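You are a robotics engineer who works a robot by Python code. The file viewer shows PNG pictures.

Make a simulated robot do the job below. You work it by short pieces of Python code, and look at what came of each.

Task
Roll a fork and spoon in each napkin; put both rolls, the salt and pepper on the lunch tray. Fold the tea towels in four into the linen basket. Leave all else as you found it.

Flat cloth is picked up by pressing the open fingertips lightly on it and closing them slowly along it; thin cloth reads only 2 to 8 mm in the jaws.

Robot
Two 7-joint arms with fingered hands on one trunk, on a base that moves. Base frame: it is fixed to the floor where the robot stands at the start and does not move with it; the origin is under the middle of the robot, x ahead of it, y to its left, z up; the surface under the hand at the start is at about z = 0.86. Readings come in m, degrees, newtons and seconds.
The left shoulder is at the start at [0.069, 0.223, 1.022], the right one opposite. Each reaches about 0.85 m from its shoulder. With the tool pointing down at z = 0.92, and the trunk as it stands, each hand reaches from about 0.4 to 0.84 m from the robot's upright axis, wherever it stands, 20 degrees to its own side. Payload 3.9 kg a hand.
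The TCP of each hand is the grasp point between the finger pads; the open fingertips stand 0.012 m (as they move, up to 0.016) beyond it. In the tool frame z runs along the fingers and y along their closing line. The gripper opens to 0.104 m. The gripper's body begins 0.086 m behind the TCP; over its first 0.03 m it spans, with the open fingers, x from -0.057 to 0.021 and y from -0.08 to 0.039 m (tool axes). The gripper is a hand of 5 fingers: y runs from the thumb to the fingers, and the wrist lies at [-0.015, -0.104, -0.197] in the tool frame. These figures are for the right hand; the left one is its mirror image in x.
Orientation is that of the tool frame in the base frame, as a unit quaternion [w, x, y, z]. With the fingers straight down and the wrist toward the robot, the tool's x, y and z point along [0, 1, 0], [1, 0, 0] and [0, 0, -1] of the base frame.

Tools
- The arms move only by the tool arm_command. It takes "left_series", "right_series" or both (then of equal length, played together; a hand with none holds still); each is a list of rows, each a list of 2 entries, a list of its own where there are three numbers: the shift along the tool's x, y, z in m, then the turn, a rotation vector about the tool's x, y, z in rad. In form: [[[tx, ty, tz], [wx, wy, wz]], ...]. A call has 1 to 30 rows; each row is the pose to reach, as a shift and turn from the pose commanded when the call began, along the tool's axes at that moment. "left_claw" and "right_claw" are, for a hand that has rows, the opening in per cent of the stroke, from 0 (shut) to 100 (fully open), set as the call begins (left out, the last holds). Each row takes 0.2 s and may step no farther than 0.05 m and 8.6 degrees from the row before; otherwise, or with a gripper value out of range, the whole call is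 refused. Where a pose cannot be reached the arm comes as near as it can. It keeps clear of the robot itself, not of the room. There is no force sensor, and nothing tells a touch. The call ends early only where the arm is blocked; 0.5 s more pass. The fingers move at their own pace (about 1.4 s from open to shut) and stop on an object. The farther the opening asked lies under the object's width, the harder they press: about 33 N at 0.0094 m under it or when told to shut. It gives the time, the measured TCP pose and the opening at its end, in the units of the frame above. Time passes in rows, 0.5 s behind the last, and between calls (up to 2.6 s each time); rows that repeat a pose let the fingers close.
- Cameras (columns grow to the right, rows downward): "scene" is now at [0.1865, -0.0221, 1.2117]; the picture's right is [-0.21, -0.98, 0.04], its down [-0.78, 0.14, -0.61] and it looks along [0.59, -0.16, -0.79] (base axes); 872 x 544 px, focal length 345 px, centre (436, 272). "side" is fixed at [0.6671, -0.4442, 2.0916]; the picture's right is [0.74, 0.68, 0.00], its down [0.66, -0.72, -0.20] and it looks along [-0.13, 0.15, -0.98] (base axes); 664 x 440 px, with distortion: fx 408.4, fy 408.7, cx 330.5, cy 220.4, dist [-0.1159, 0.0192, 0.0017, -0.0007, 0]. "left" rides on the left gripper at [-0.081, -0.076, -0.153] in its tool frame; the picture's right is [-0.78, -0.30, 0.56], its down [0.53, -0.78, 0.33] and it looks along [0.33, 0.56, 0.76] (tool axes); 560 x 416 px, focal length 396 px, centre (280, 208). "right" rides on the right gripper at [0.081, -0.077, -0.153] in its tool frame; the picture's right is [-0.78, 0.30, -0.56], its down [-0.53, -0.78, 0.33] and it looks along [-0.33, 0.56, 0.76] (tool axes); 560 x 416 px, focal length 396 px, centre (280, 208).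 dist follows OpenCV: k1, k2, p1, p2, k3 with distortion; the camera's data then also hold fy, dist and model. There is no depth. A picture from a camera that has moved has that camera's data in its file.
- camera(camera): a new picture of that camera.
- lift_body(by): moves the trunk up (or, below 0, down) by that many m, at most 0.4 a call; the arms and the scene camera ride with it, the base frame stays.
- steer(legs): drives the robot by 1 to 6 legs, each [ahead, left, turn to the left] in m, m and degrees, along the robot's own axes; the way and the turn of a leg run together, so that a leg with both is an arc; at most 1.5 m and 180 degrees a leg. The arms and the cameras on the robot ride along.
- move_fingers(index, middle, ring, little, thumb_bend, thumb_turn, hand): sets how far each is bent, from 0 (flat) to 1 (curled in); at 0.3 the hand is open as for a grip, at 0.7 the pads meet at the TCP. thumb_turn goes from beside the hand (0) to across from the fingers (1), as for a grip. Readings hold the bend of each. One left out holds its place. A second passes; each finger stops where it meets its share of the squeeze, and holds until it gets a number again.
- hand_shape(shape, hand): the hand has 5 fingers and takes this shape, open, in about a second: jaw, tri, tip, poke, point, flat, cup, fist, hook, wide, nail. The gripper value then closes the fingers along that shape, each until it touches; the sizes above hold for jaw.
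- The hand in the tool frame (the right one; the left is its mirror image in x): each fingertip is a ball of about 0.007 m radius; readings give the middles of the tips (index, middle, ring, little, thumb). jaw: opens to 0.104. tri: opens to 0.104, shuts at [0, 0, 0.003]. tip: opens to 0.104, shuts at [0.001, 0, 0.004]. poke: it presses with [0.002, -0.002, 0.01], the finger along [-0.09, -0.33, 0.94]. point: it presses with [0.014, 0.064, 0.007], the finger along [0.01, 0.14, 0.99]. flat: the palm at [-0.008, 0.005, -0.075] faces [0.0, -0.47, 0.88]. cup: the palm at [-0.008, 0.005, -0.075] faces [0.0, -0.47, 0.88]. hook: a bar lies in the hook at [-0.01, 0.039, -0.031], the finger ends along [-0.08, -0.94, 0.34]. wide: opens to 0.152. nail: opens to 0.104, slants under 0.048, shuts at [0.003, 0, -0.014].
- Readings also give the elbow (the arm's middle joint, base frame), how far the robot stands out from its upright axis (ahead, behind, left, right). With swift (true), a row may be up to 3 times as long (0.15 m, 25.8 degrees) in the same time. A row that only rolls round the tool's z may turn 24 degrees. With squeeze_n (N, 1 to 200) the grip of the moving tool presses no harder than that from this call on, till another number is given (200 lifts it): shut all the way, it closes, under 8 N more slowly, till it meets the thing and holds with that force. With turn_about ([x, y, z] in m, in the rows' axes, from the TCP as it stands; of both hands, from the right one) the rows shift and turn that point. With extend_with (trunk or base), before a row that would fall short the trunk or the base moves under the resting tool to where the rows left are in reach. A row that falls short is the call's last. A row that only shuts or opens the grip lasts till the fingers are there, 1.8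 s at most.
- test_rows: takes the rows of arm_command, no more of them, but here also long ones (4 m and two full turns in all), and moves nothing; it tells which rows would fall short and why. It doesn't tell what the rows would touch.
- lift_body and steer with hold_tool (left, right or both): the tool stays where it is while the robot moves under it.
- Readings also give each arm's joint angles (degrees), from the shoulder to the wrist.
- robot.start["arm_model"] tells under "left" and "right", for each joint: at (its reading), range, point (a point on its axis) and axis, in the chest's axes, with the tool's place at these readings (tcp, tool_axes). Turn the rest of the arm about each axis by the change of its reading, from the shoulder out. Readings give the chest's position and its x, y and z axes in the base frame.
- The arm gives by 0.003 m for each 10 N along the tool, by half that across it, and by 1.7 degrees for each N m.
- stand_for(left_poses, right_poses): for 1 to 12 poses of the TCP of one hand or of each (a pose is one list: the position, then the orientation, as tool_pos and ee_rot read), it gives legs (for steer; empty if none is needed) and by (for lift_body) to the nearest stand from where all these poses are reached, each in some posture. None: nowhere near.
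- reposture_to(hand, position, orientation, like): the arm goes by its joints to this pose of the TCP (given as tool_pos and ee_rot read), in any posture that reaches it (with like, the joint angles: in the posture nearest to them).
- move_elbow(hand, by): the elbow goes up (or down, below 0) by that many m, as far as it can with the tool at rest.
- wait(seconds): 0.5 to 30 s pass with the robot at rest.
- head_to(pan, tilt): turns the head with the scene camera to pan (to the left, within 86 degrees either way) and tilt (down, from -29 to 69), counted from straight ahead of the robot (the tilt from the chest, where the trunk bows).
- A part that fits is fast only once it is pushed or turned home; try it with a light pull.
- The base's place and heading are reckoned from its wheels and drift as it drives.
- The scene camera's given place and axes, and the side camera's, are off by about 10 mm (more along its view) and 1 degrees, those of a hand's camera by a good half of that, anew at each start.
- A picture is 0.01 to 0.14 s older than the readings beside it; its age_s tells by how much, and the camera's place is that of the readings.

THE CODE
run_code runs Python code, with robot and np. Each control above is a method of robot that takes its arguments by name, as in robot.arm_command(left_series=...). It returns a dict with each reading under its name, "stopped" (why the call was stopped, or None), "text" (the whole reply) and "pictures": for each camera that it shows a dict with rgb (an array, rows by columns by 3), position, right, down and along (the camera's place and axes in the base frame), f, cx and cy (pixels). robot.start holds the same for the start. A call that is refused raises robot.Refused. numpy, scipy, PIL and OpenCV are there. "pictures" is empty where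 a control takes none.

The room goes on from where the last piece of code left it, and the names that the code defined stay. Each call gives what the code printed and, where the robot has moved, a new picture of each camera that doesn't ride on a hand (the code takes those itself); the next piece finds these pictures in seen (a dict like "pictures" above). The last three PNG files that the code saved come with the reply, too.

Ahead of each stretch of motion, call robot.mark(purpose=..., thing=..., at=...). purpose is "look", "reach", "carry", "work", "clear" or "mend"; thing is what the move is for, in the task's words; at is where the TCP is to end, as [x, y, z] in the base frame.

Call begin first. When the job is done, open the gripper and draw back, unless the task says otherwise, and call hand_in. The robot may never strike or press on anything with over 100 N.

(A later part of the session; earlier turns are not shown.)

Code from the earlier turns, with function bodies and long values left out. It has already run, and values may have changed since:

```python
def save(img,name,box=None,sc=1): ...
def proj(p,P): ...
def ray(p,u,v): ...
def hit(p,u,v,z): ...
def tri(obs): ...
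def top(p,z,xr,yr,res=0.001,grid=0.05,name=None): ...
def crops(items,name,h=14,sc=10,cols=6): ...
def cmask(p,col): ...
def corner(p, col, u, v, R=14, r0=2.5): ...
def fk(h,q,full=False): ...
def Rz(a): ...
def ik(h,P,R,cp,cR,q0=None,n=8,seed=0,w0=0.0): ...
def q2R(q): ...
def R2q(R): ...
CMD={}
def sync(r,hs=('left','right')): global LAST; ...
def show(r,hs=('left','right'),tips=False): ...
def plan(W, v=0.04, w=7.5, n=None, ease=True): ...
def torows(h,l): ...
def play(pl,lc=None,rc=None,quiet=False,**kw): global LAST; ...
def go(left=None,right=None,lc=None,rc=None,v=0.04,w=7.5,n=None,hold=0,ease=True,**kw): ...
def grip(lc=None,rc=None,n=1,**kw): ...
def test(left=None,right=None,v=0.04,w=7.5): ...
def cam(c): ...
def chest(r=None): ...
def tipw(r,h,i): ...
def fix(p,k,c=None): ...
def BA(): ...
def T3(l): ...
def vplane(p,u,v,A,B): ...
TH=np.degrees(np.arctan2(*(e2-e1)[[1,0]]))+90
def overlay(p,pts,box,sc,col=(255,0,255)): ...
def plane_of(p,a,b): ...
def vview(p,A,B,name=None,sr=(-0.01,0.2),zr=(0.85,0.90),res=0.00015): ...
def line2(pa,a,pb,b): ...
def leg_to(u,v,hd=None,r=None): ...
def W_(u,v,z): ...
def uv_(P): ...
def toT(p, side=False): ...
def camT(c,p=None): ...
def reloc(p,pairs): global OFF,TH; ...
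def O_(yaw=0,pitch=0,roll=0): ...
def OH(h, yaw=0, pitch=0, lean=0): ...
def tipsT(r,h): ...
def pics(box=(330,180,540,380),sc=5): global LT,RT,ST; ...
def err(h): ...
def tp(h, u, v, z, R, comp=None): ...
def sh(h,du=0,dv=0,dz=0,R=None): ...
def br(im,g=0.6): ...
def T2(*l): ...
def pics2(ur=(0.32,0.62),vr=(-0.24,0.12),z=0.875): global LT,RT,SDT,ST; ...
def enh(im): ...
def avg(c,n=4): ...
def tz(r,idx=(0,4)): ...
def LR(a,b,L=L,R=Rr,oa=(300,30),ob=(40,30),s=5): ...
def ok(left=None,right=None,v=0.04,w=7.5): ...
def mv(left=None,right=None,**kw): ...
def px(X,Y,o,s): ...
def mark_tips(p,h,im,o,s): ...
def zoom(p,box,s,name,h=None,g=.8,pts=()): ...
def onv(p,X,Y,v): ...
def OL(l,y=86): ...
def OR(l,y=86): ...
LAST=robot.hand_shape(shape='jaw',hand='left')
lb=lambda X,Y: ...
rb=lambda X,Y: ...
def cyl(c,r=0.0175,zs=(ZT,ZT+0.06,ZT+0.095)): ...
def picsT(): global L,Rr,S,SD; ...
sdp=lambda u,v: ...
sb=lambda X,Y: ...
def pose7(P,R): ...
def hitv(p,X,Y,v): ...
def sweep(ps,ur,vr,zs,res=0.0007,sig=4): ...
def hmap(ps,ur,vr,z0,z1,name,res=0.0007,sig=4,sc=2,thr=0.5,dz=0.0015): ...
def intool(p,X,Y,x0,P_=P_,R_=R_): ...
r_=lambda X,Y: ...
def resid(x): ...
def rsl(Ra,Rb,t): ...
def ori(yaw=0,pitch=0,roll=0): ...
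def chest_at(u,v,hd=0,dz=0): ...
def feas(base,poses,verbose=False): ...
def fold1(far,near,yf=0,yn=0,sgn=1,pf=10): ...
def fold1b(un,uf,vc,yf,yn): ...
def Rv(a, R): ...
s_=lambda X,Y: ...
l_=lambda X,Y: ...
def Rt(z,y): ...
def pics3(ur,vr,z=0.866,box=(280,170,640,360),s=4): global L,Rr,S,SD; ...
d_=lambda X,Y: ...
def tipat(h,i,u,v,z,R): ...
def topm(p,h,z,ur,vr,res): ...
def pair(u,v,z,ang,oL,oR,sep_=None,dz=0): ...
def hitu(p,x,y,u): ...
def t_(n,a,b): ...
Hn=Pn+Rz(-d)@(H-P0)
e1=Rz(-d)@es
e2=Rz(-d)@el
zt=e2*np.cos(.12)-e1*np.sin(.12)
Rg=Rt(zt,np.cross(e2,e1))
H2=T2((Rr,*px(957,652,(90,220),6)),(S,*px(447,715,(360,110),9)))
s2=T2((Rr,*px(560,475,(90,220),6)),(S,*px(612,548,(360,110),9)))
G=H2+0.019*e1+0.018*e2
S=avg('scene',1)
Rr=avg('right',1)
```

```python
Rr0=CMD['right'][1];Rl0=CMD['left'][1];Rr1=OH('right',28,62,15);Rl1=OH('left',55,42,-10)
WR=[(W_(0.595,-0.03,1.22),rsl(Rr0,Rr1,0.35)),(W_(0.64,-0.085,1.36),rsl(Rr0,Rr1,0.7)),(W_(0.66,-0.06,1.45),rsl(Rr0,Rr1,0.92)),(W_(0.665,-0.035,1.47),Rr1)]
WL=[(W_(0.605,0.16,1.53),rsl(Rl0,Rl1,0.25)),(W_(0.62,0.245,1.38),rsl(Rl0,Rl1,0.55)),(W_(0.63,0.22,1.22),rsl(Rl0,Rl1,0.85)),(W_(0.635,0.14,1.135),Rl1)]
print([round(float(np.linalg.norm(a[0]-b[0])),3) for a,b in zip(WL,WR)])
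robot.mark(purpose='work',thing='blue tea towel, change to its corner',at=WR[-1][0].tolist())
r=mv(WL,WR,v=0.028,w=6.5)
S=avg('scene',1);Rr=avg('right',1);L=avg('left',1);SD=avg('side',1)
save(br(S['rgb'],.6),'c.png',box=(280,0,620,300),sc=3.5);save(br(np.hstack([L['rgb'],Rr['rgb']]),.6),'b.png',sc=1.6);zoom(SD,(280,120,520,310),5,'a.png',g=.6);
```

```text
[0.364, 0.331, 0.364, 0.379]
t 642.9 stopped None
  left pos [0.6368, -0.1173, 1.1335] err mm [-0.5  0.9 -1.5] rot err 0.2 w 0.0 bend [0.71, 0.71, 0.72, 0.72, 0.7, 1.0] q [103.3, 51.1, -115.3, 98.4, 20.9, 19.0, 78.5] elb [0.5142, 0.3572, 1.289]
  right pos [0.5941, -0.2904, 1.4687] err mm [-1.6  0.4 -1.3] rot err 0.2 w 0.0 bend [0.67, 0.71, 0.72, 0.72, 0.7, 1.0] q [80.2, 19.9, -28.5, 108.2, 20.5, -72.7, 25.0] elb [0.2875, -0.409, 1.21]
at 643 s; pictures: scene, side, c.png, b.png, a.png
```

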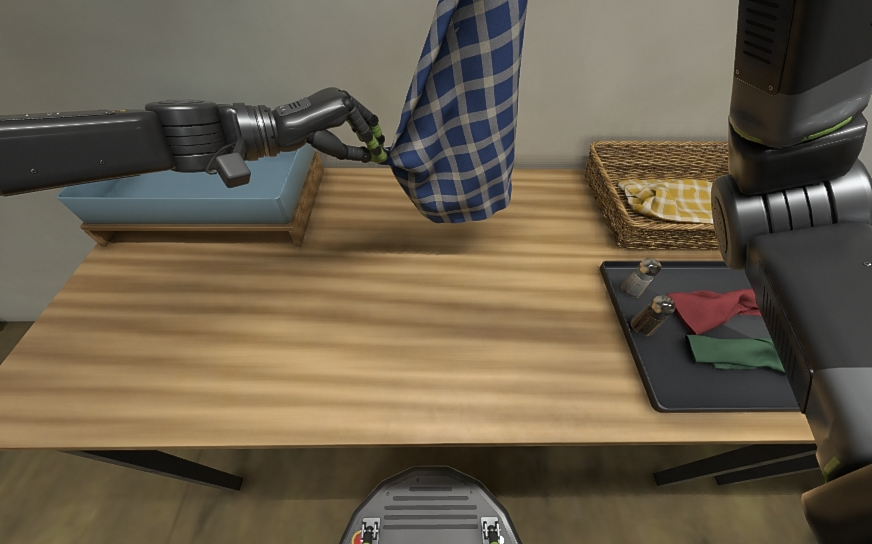

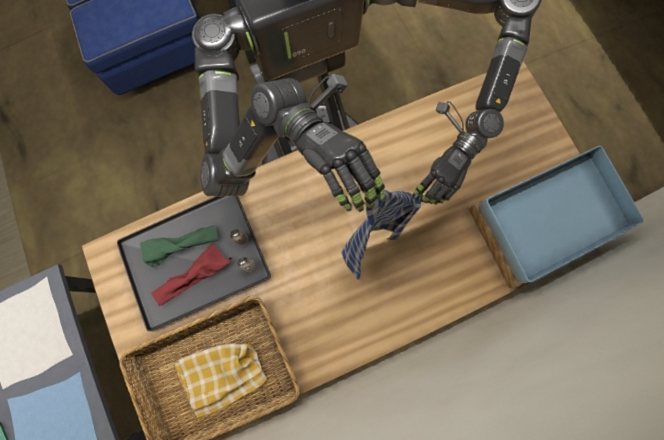

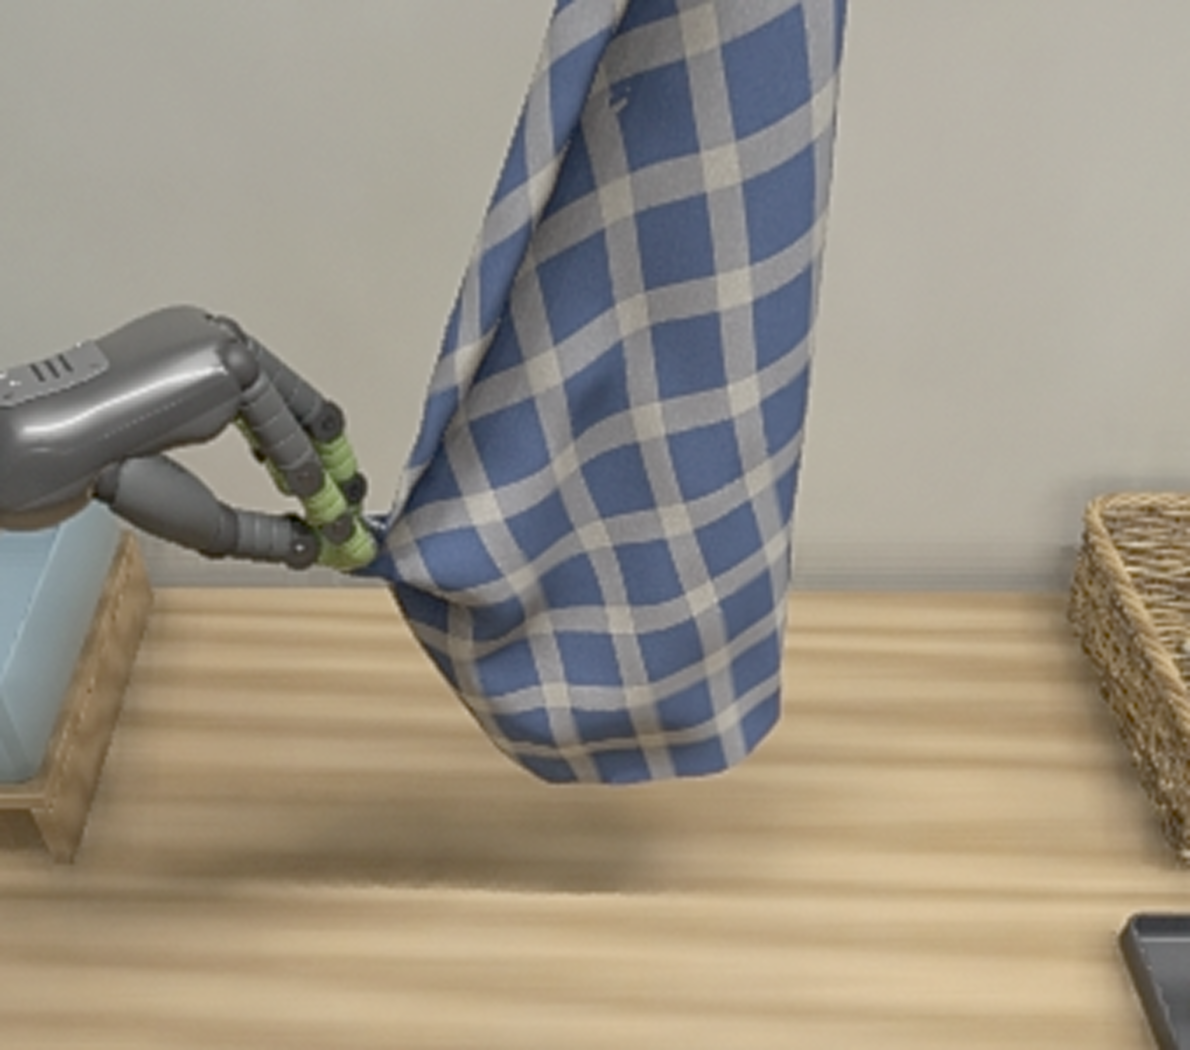

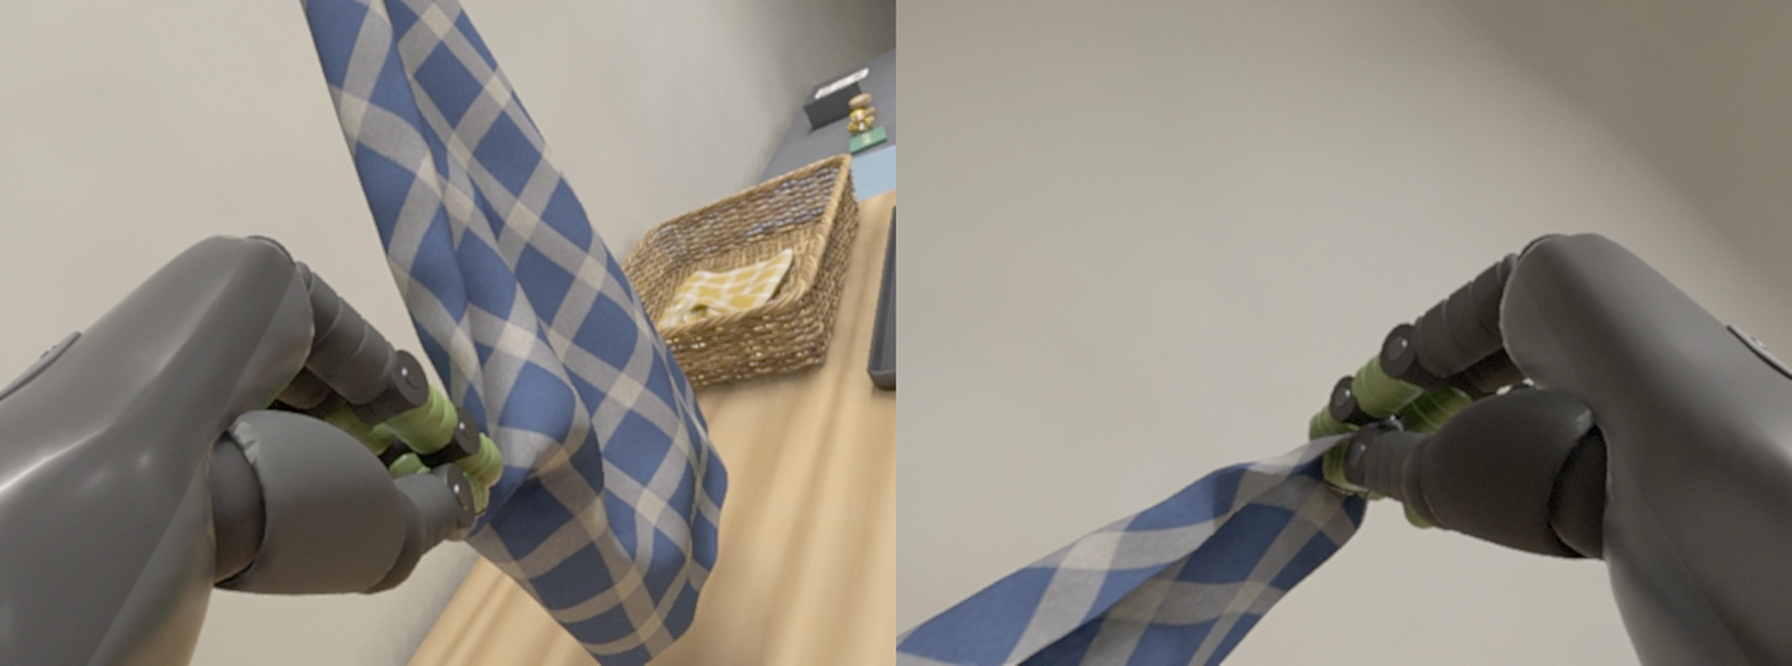

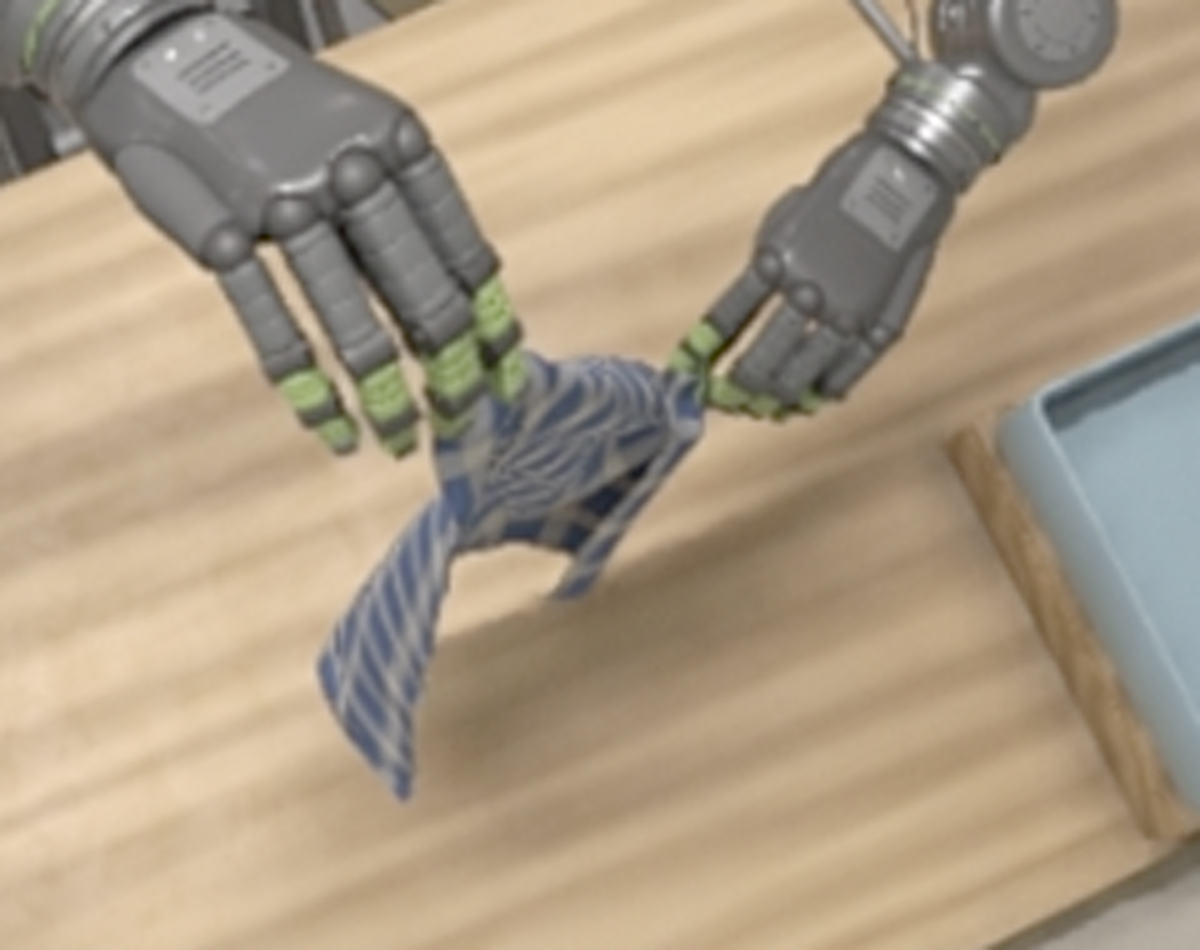

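```python
robot.mark(purpose='clear',thing='blue tea towel',at=W_(0.61,0.22,1.16).tolist())
r=grip(40,None,n=1,quiet=True)
z_=np.array([0.45,-0.85,-0.25]);Rv1=Rt(z_,np.cross([0,0,1.],z_));print((Rz(-TH)@Rv1).T.round(2))
r=mv([(W_(0.615,0.19,1.15),rsl(Rl1,Rv1,0.4)),(W_(0.61,0.20,1.16),Rv1)],None,v=0.02,w=7)
S=avg('scene',1);L=avg('left',1);SD=avg('side',1)
save(br(S['rgb'],.6),'c.png',box=(330,0,630,300),sc=3.5);save(br(L['rgb'],.6),'b.png',sc=2.4);zoom(SD,(310,150,470,300),7,'a.png',g=.6);
```

```text
[[-0.12  0.22 -0.97]
 [ 0.88  0.47 -0.  ]
 [ 0.45 -0.86 -0.25]]
t 648.7 stopped None
  left pos [0.6385, -0.0522, 1.161] err mm [0.5 1.  1. ] rot err 0.3 w 0.0414 bend [0.54, 0.54, 0.54, 0.54, 0.55, 1.0] q [33.0, 53.0, -32.0, 127.9, 25.5, -45.2, 121.2] elb [0.4349, 0.4032, 1.0869]
at 649 s; pictures: scene, side, c.png, b.png, a.png
```

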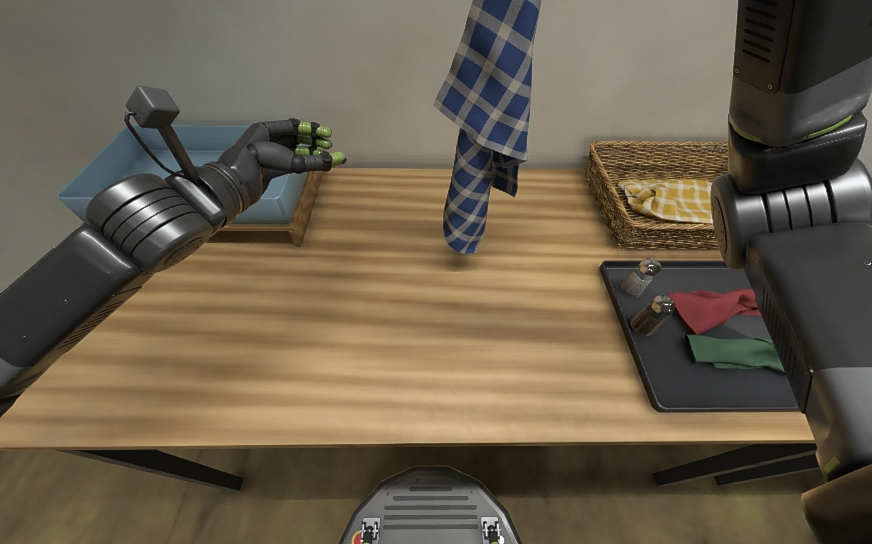

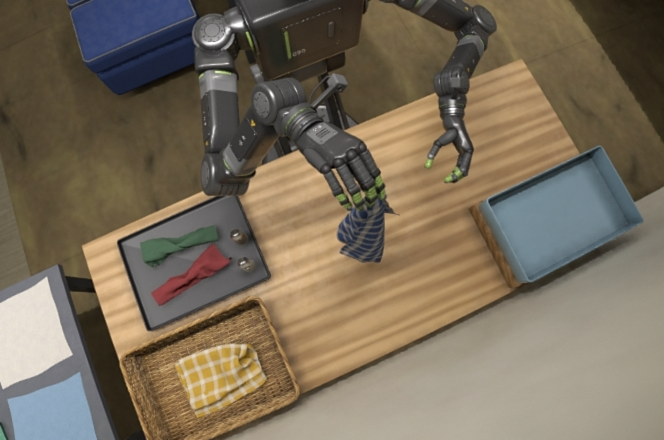

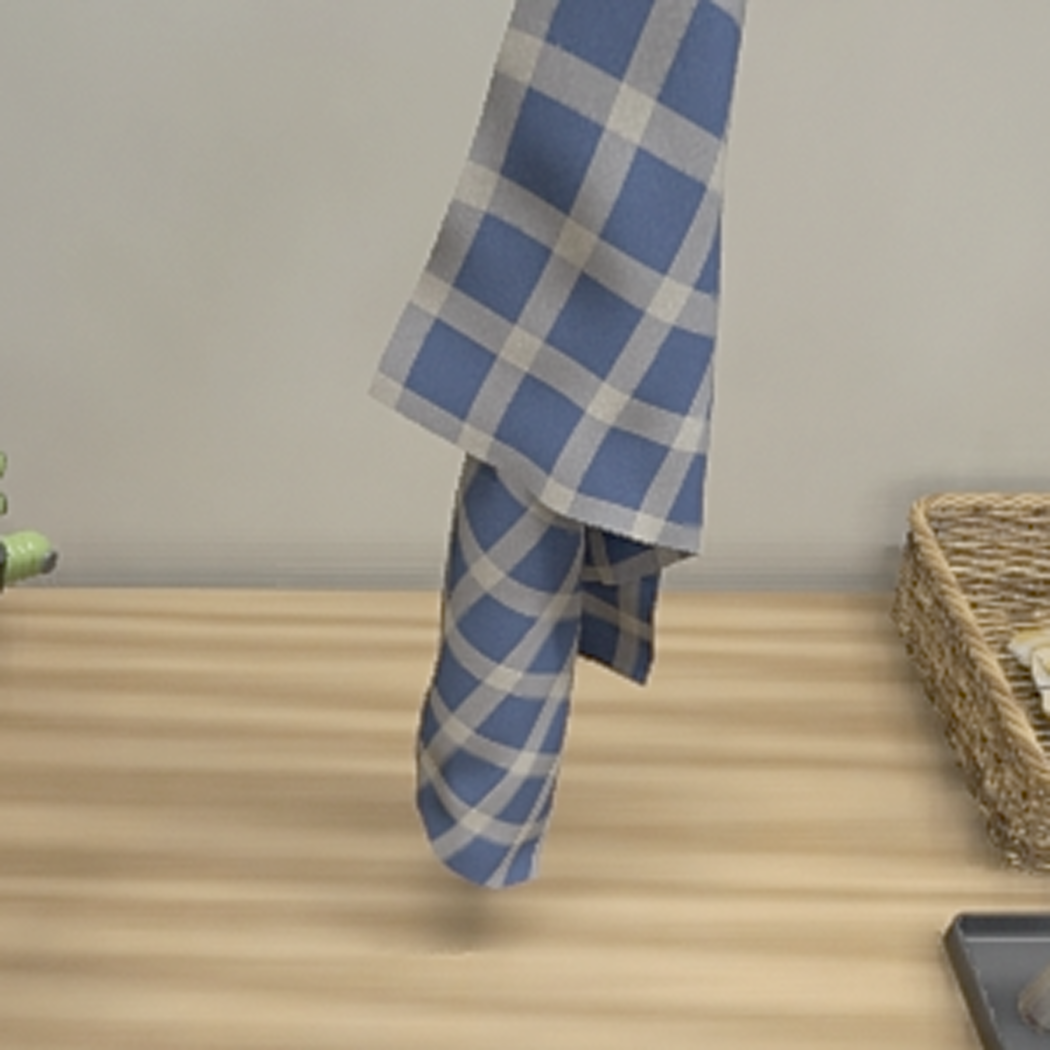

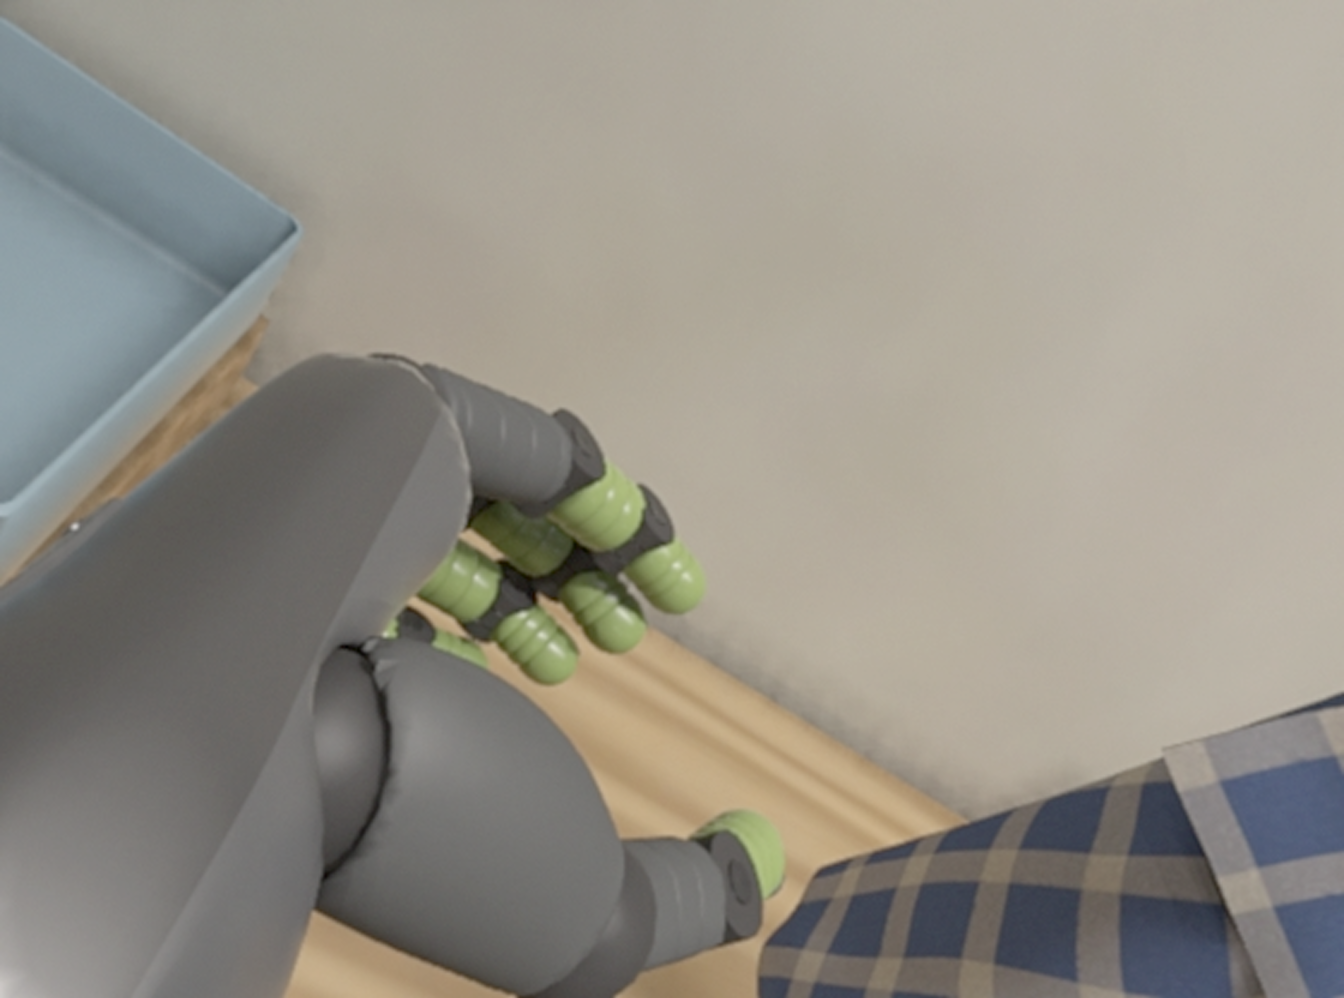

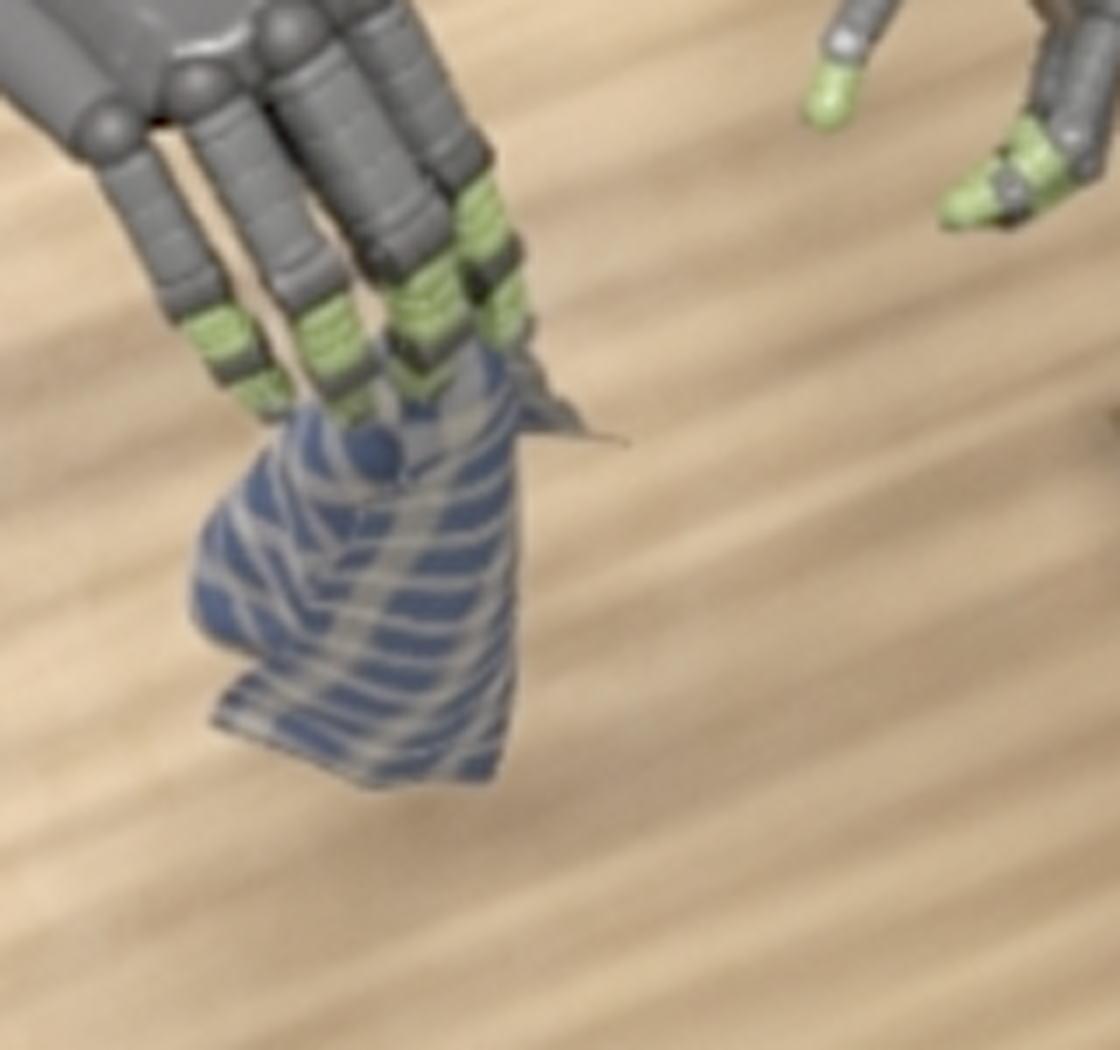

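```python
S=avg('scene',3);L=avg('left',3);SD=avg('side',3)
zoom(S,(420,40,540,170),8,'c.png',g=.55);zoom(L,(440,270,560,416),7,'b.png',g=.55);zoom(SD,(360,190,420,240),16,'a.png',g=.55);
```

```text
at 652 s; pictures: c.png, b.png, a.png
```

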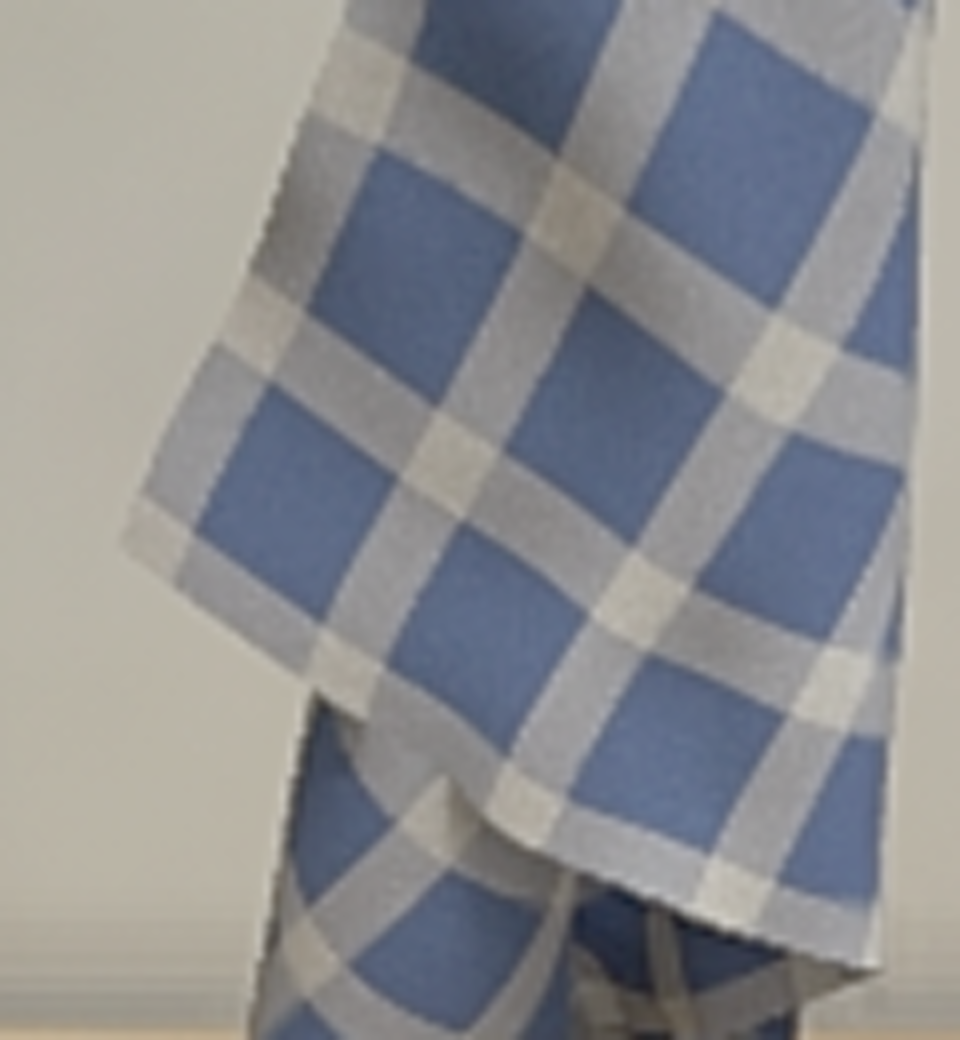

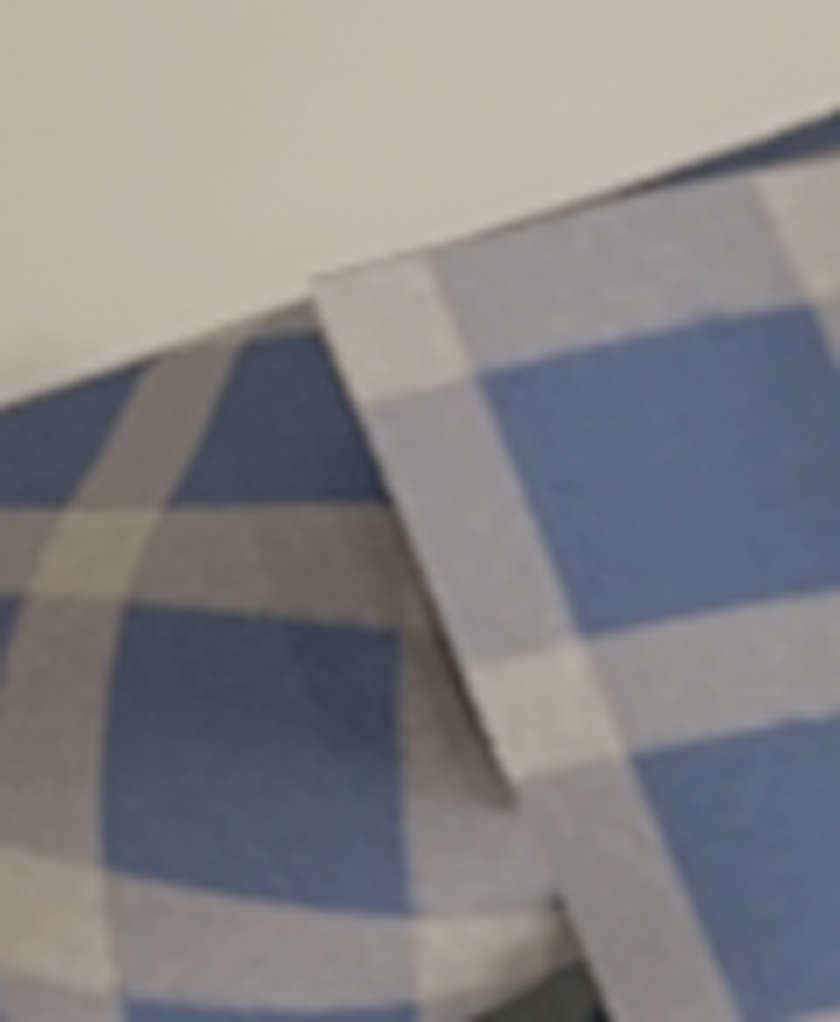

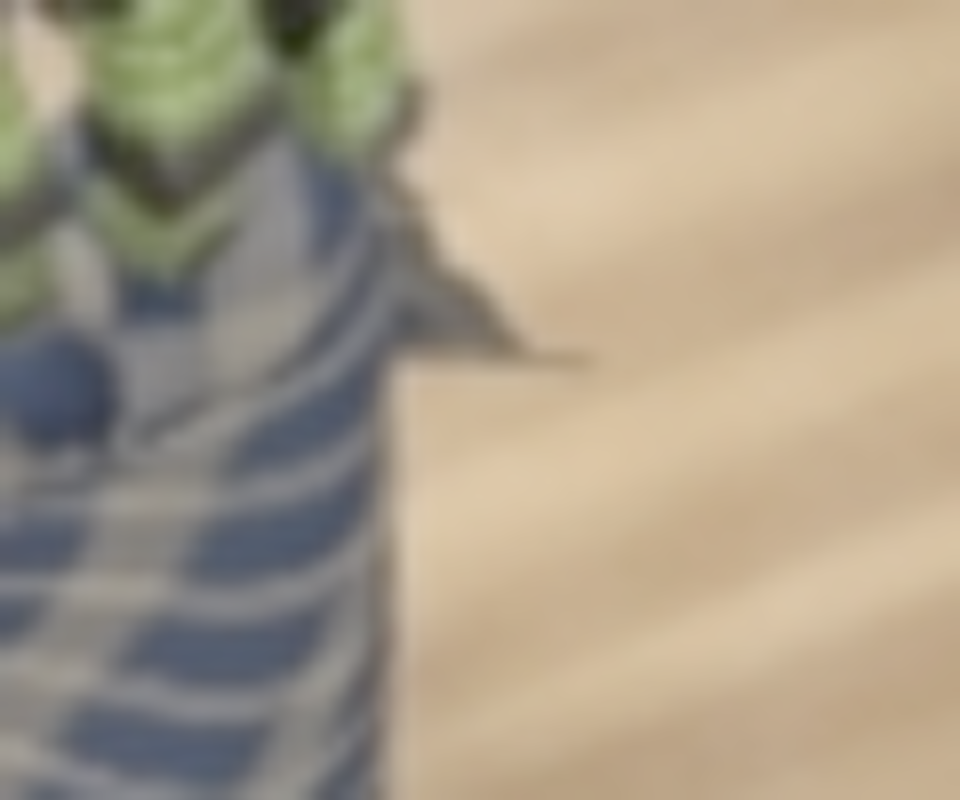

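```python
def t_(n,a,b,c=None):
    print(n,end=' ');l=[(L,*px(*a,(440,270),7)),(S,*px(*b,(420,40),8))]
    if c: l.append((SD,*px(*c,(360,190),16)))
    return T2(*l)
N=t_('N',(310,280),(118,547),(600,362));n1=t_('in',(478,375),(197,533));nl=t_('long',(585,640),(322,622));ns=t_('short',(808,305),(272,383));nl2=t_('long2',(632,760),(383,670));t_('body',(410,915),(395,820))
g1=(ns-n1)/np.linalg.norm(ns-n1);g2=(nl2-n1);g2-=g1*(g2@g1);g2/=np.linalg.norm(g2);print(g1,g2,np.cross(g1,g2),np.linalg.norm(N-uv_(LAST['right_tool_pos'])))
cp,cR=chest();P0=uv_(CMD['right'][0]);RR0=CMD['right'][1]
for d in(0,20,35,50):
  for Pn in(P0,np.array([0.64,0.0,1.47])):
    Nn=Pn+Rz(d)@(N-P0);e1=Rz(d)@g1;e2=Rz(d)@g2;zt=e2*np.cos(.12)-e1*np.sin(.12);Rg=Rt(zt,np.cross(e1,e2));G=Nn+0.019*e1+0.018*e2
    a=ik('right',W_(*Pn),Rz(d)@RR0,cp,cR,q0=LAST['right_joint angles'],n=1)
    b=ik('left',W_(*G),Rg,cp,cR,q0=LAST['left_joint angles'],n=1);c=ik('left',W_(*(G-0.07*zt)),Rg,cp,cR,q0=b[2],n=1)
    print(d,Pn.round(2),'R',round(a[0],1),round(a[1]),'| L',G.round(2),round(b[0],1),round(b[1]),b[2].round(),uv_(b[3]).round(2),round(c[0],1),round(c[1]))
```

```text
N [0.6577 0.064  1.1907] [[7.6, 2.9], [-5.7, 0.9], [-1.5, 2.1]]
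in [0.6621 0.0425 1.191 ] [[1.2, -1.5], [0.0, 1.0]]
long [0.6482 0.0211 1.1824] [[1.5, -1.9], [-0.1, 1.3]]
short [0.6618 0.0309 1.2164] [[1.1, -1.4], [0.0, 0.9]]
long2 [0.6422 0.0106 1.1775] [[1.1, -1.4], [-0.1, 1.0]]
body [0.6393 0.0064 1.1503] [[1.6, -2.0], [-0.2, 1.3]]
[-0.01270954 -0.41422076  0.91008771] [-0.49874714 -0.78623279 -0.36481406] [ 0.86665435 -0.45854026 -0.19659876] 0.2955982383246744
0 [ 0.67 -0.03  1.47] R 0.0 37 | L [0.65 0.04 1.2 ] 0.0 44 [ 76.  21. -51.  68. 104. -70.  38.] [0.42 0.39 1.18] 0.0 36
0 [0.64 0.   1.47] R 0.0 33 | L [0.62 0.08 1.2 ] 0.0 46 [ 74.  29. -51.  77. 107. -69.  40.] [0.4  0.43 1.18] 0.0 36
20 [ 0.67 -0.03  1.47] R 0.0 44 | L [0.62 0.03 1.2 ] 0.0 48 [ 76.  33. -60.  96.  84. -53.  77.] [0.4  0.45 1.19] 0.0 53
20 [0.64 0.   1.47] R 0.0 38 | L [0.6  0.07 1.2 ] 0.0 41 [ 72.  39. -55. 103.  85. -55.  77.] [0.37 0.48 1.18] 0.0 46
35 [ 0.67 -0.03  1.47] R 0.0 47 | L [0.61 0.02 1.2 ] 0.0 35 [ 71.  30. -55. 109.  56. -63. 106.] [0.4  0.43 1.16] 0.0 34
35 [0.64 0.   1.47] R 0.0 47 | L [0.58 0.05 1.2 ] 0.0 28 [ 69.  37. -53. 116.  59. -63. 107.] [0.37 0.47 1.16] 0.0 28
50 [ 0.67 -0.03  1.47] R 0.0 45 | L [0.6 0.  1.2] 0.0 28 [ 68.  21. -54. 116.  36. -81. 125.] [0.41 0.39 1.14] 0.0 21
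50 [0.64 0.   1.47] R 0.0 46 | L [0.57 0.04 1.2 ] 0.0 20 [ 67.  28. -53. 124.  39. -82. 127.] [0.39 0.43 1.14] 0.0 15
at 652 s; pictures: none, as the robot has not moved
```

```python
N=T2((L,*px(310,280,(440,270),7)),(S,*px(118,547,(420,40),8)))
e2=Rz(18)@g2;e1=g1-e2*(g1@e2);e1/=np.linalg.norm(e1);zt=e2*np.cos(.1)-e1*np.sin(.1);Rg=Rt(zt,np.cross(e1,e2));G=N+0.019*g1+0.017*g2;print(G,(Rz(-TH)@Rg).T.round(2))
robot.mark(purpose='reach',thing='second corner of the blue tea towel',at=W_(*G).tolist())
r=mv([(W_(*(G-0.095*zt)),rsl(CMD['left'][1],Rg,0.8)),(W_(*(G-0.045*zt)),Rg)],None,lc=34,v=[0.02,0.014],w=6)
S=avg('scene',1);L=avg('left',1)
zoom(S,(360,30,540,170),6,'c.png',g=.55);zoom(L,(200,170,520,416),4,'b.png','left',g=.55,pts=[N,G]);
```

```text
[0.6692 0.056  1.1849] [[1.1, -1.4], [0.0, 0.9]]
[0.66051851 0.03478452 1.19601457] [[ 0.03  0.46 -0.89]
 [ 0.97 -0.22 -0.08]
 [-0.23 -0.86 -0.46]]
t 655.4 stopped None
  left pos [0.644, -0.1921, 1.215] err mm [ 0.   1.4 -1.5] rot err 0.2 w 0.0351 bend [0.57, 0.56, 0.56, 0.56, 0.57, 1.0] q [71.2, 30.7, -48.2, 83.8, 92.1, -56.7, 53.2] elb [0.532, 0.2493, 1.1674]
at 655 s; pictures: scene, side, c.png, b.png
```

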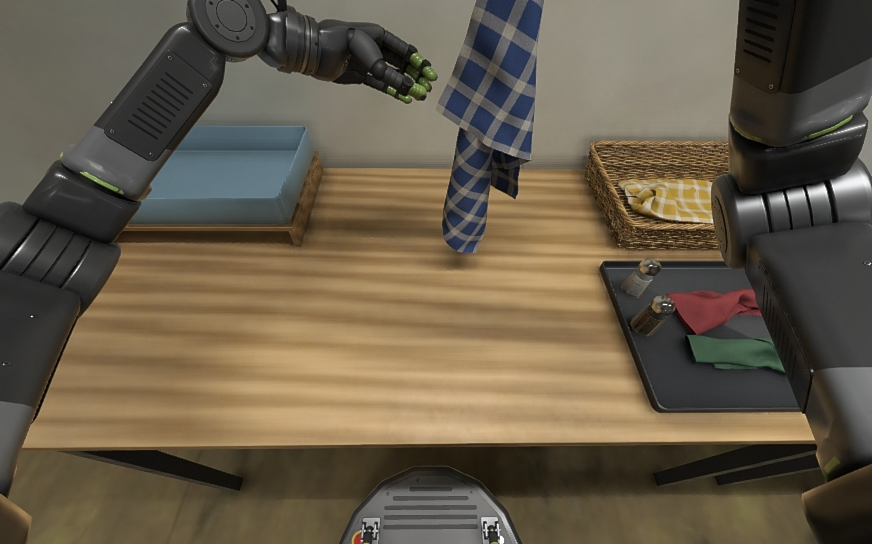

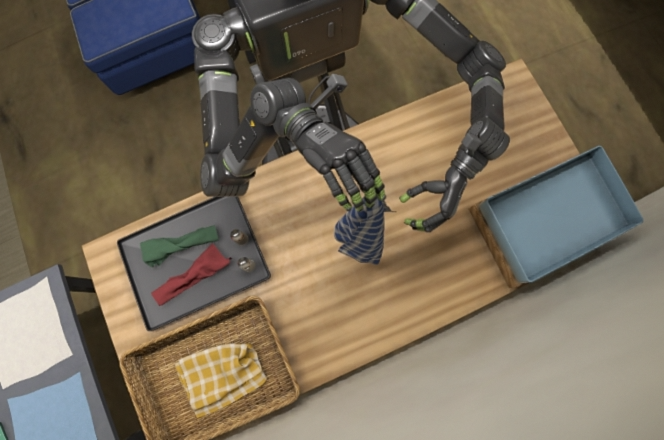

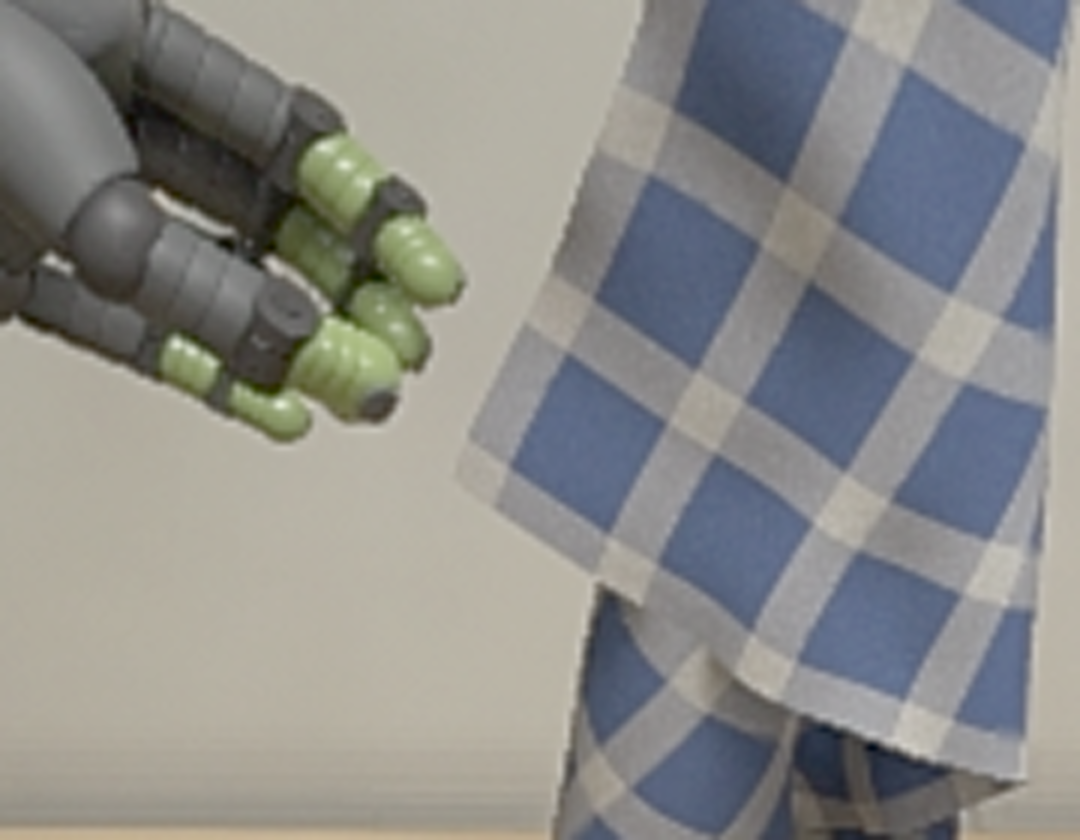

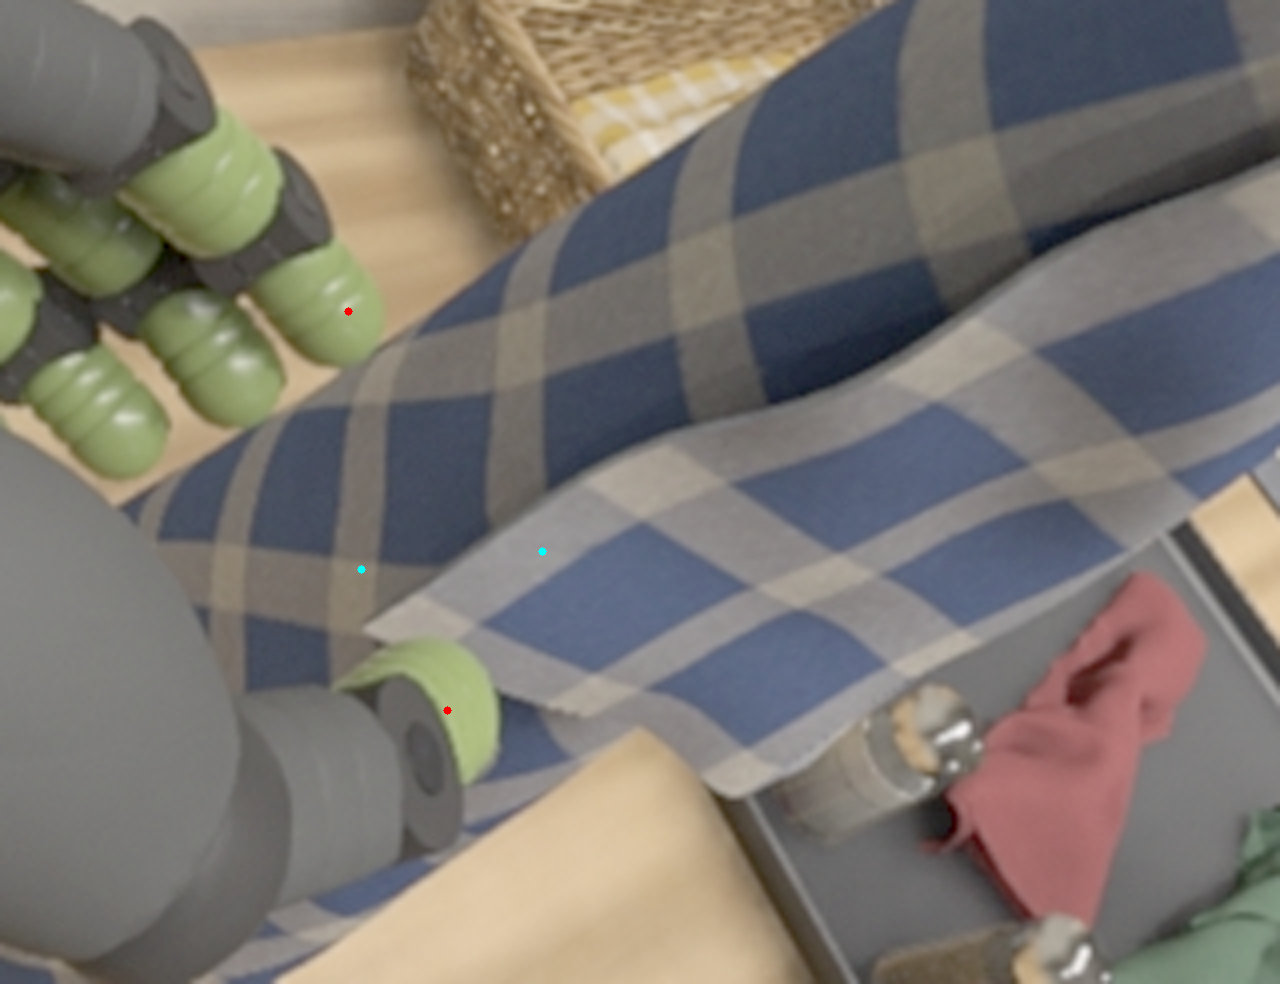

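```python
N=T2((L,*px(365,628,(200,170),4)),(S,*px(455,480,(360,30),6)));n1=T2((L,*px(482,622,(200,170),4)),(S,*px(513,468,(360,30),6)));nl=T2((L,*px(595,668,(200,170),4)),(S,*px(608,532,(360,30),6)));ns=T2((L,*px(645,522,(200,170),4)),(S,*px(570,357,(360,30),6)))
g1=(ns-n1)/np.linalg.norm(ns-n1);g2=(nl-n1);g2-=g1*(g2@g1);g2/=np.linalg.norm(g2);G=N+0.019*g1+0.017*g2;print(G,g1,g2)
r=mv([(W_(*(G-0.025*zt)),Rg),(W_(*G),Rg)],None,v=0.012,quiet=True)
S=avg('scene',1);L=avg('left',1)
zoom(S,(360,30,540,170),6,'c.png',g=.55);zoom(L,(180,170,500,416),4,'b.png','left',g=.55);
```

```text
[0.6628 0.0562 1.185 ] [[4.0, -4.1], [-1.6, 1.6]]
[0.6566 0.0428 1.1912] [[3.5, -3.7], [-1.5, 1.6]]
[0.6454 0.0208 1.1826] [[2.8, -2.9], [-1.2, 1.3]]
[0.6569 0.0309 1.2156] [[3.4, -3.6], [-1.3, 1.7]]
[0.65567428 0.03404258 1.19544183] [ 0.0108778  -0.43865105  0.89859164] [-0.43275022 -0.81219484 -0.3912375 ]
at 657 s; pictures: scene, side, c.png, b.png
```

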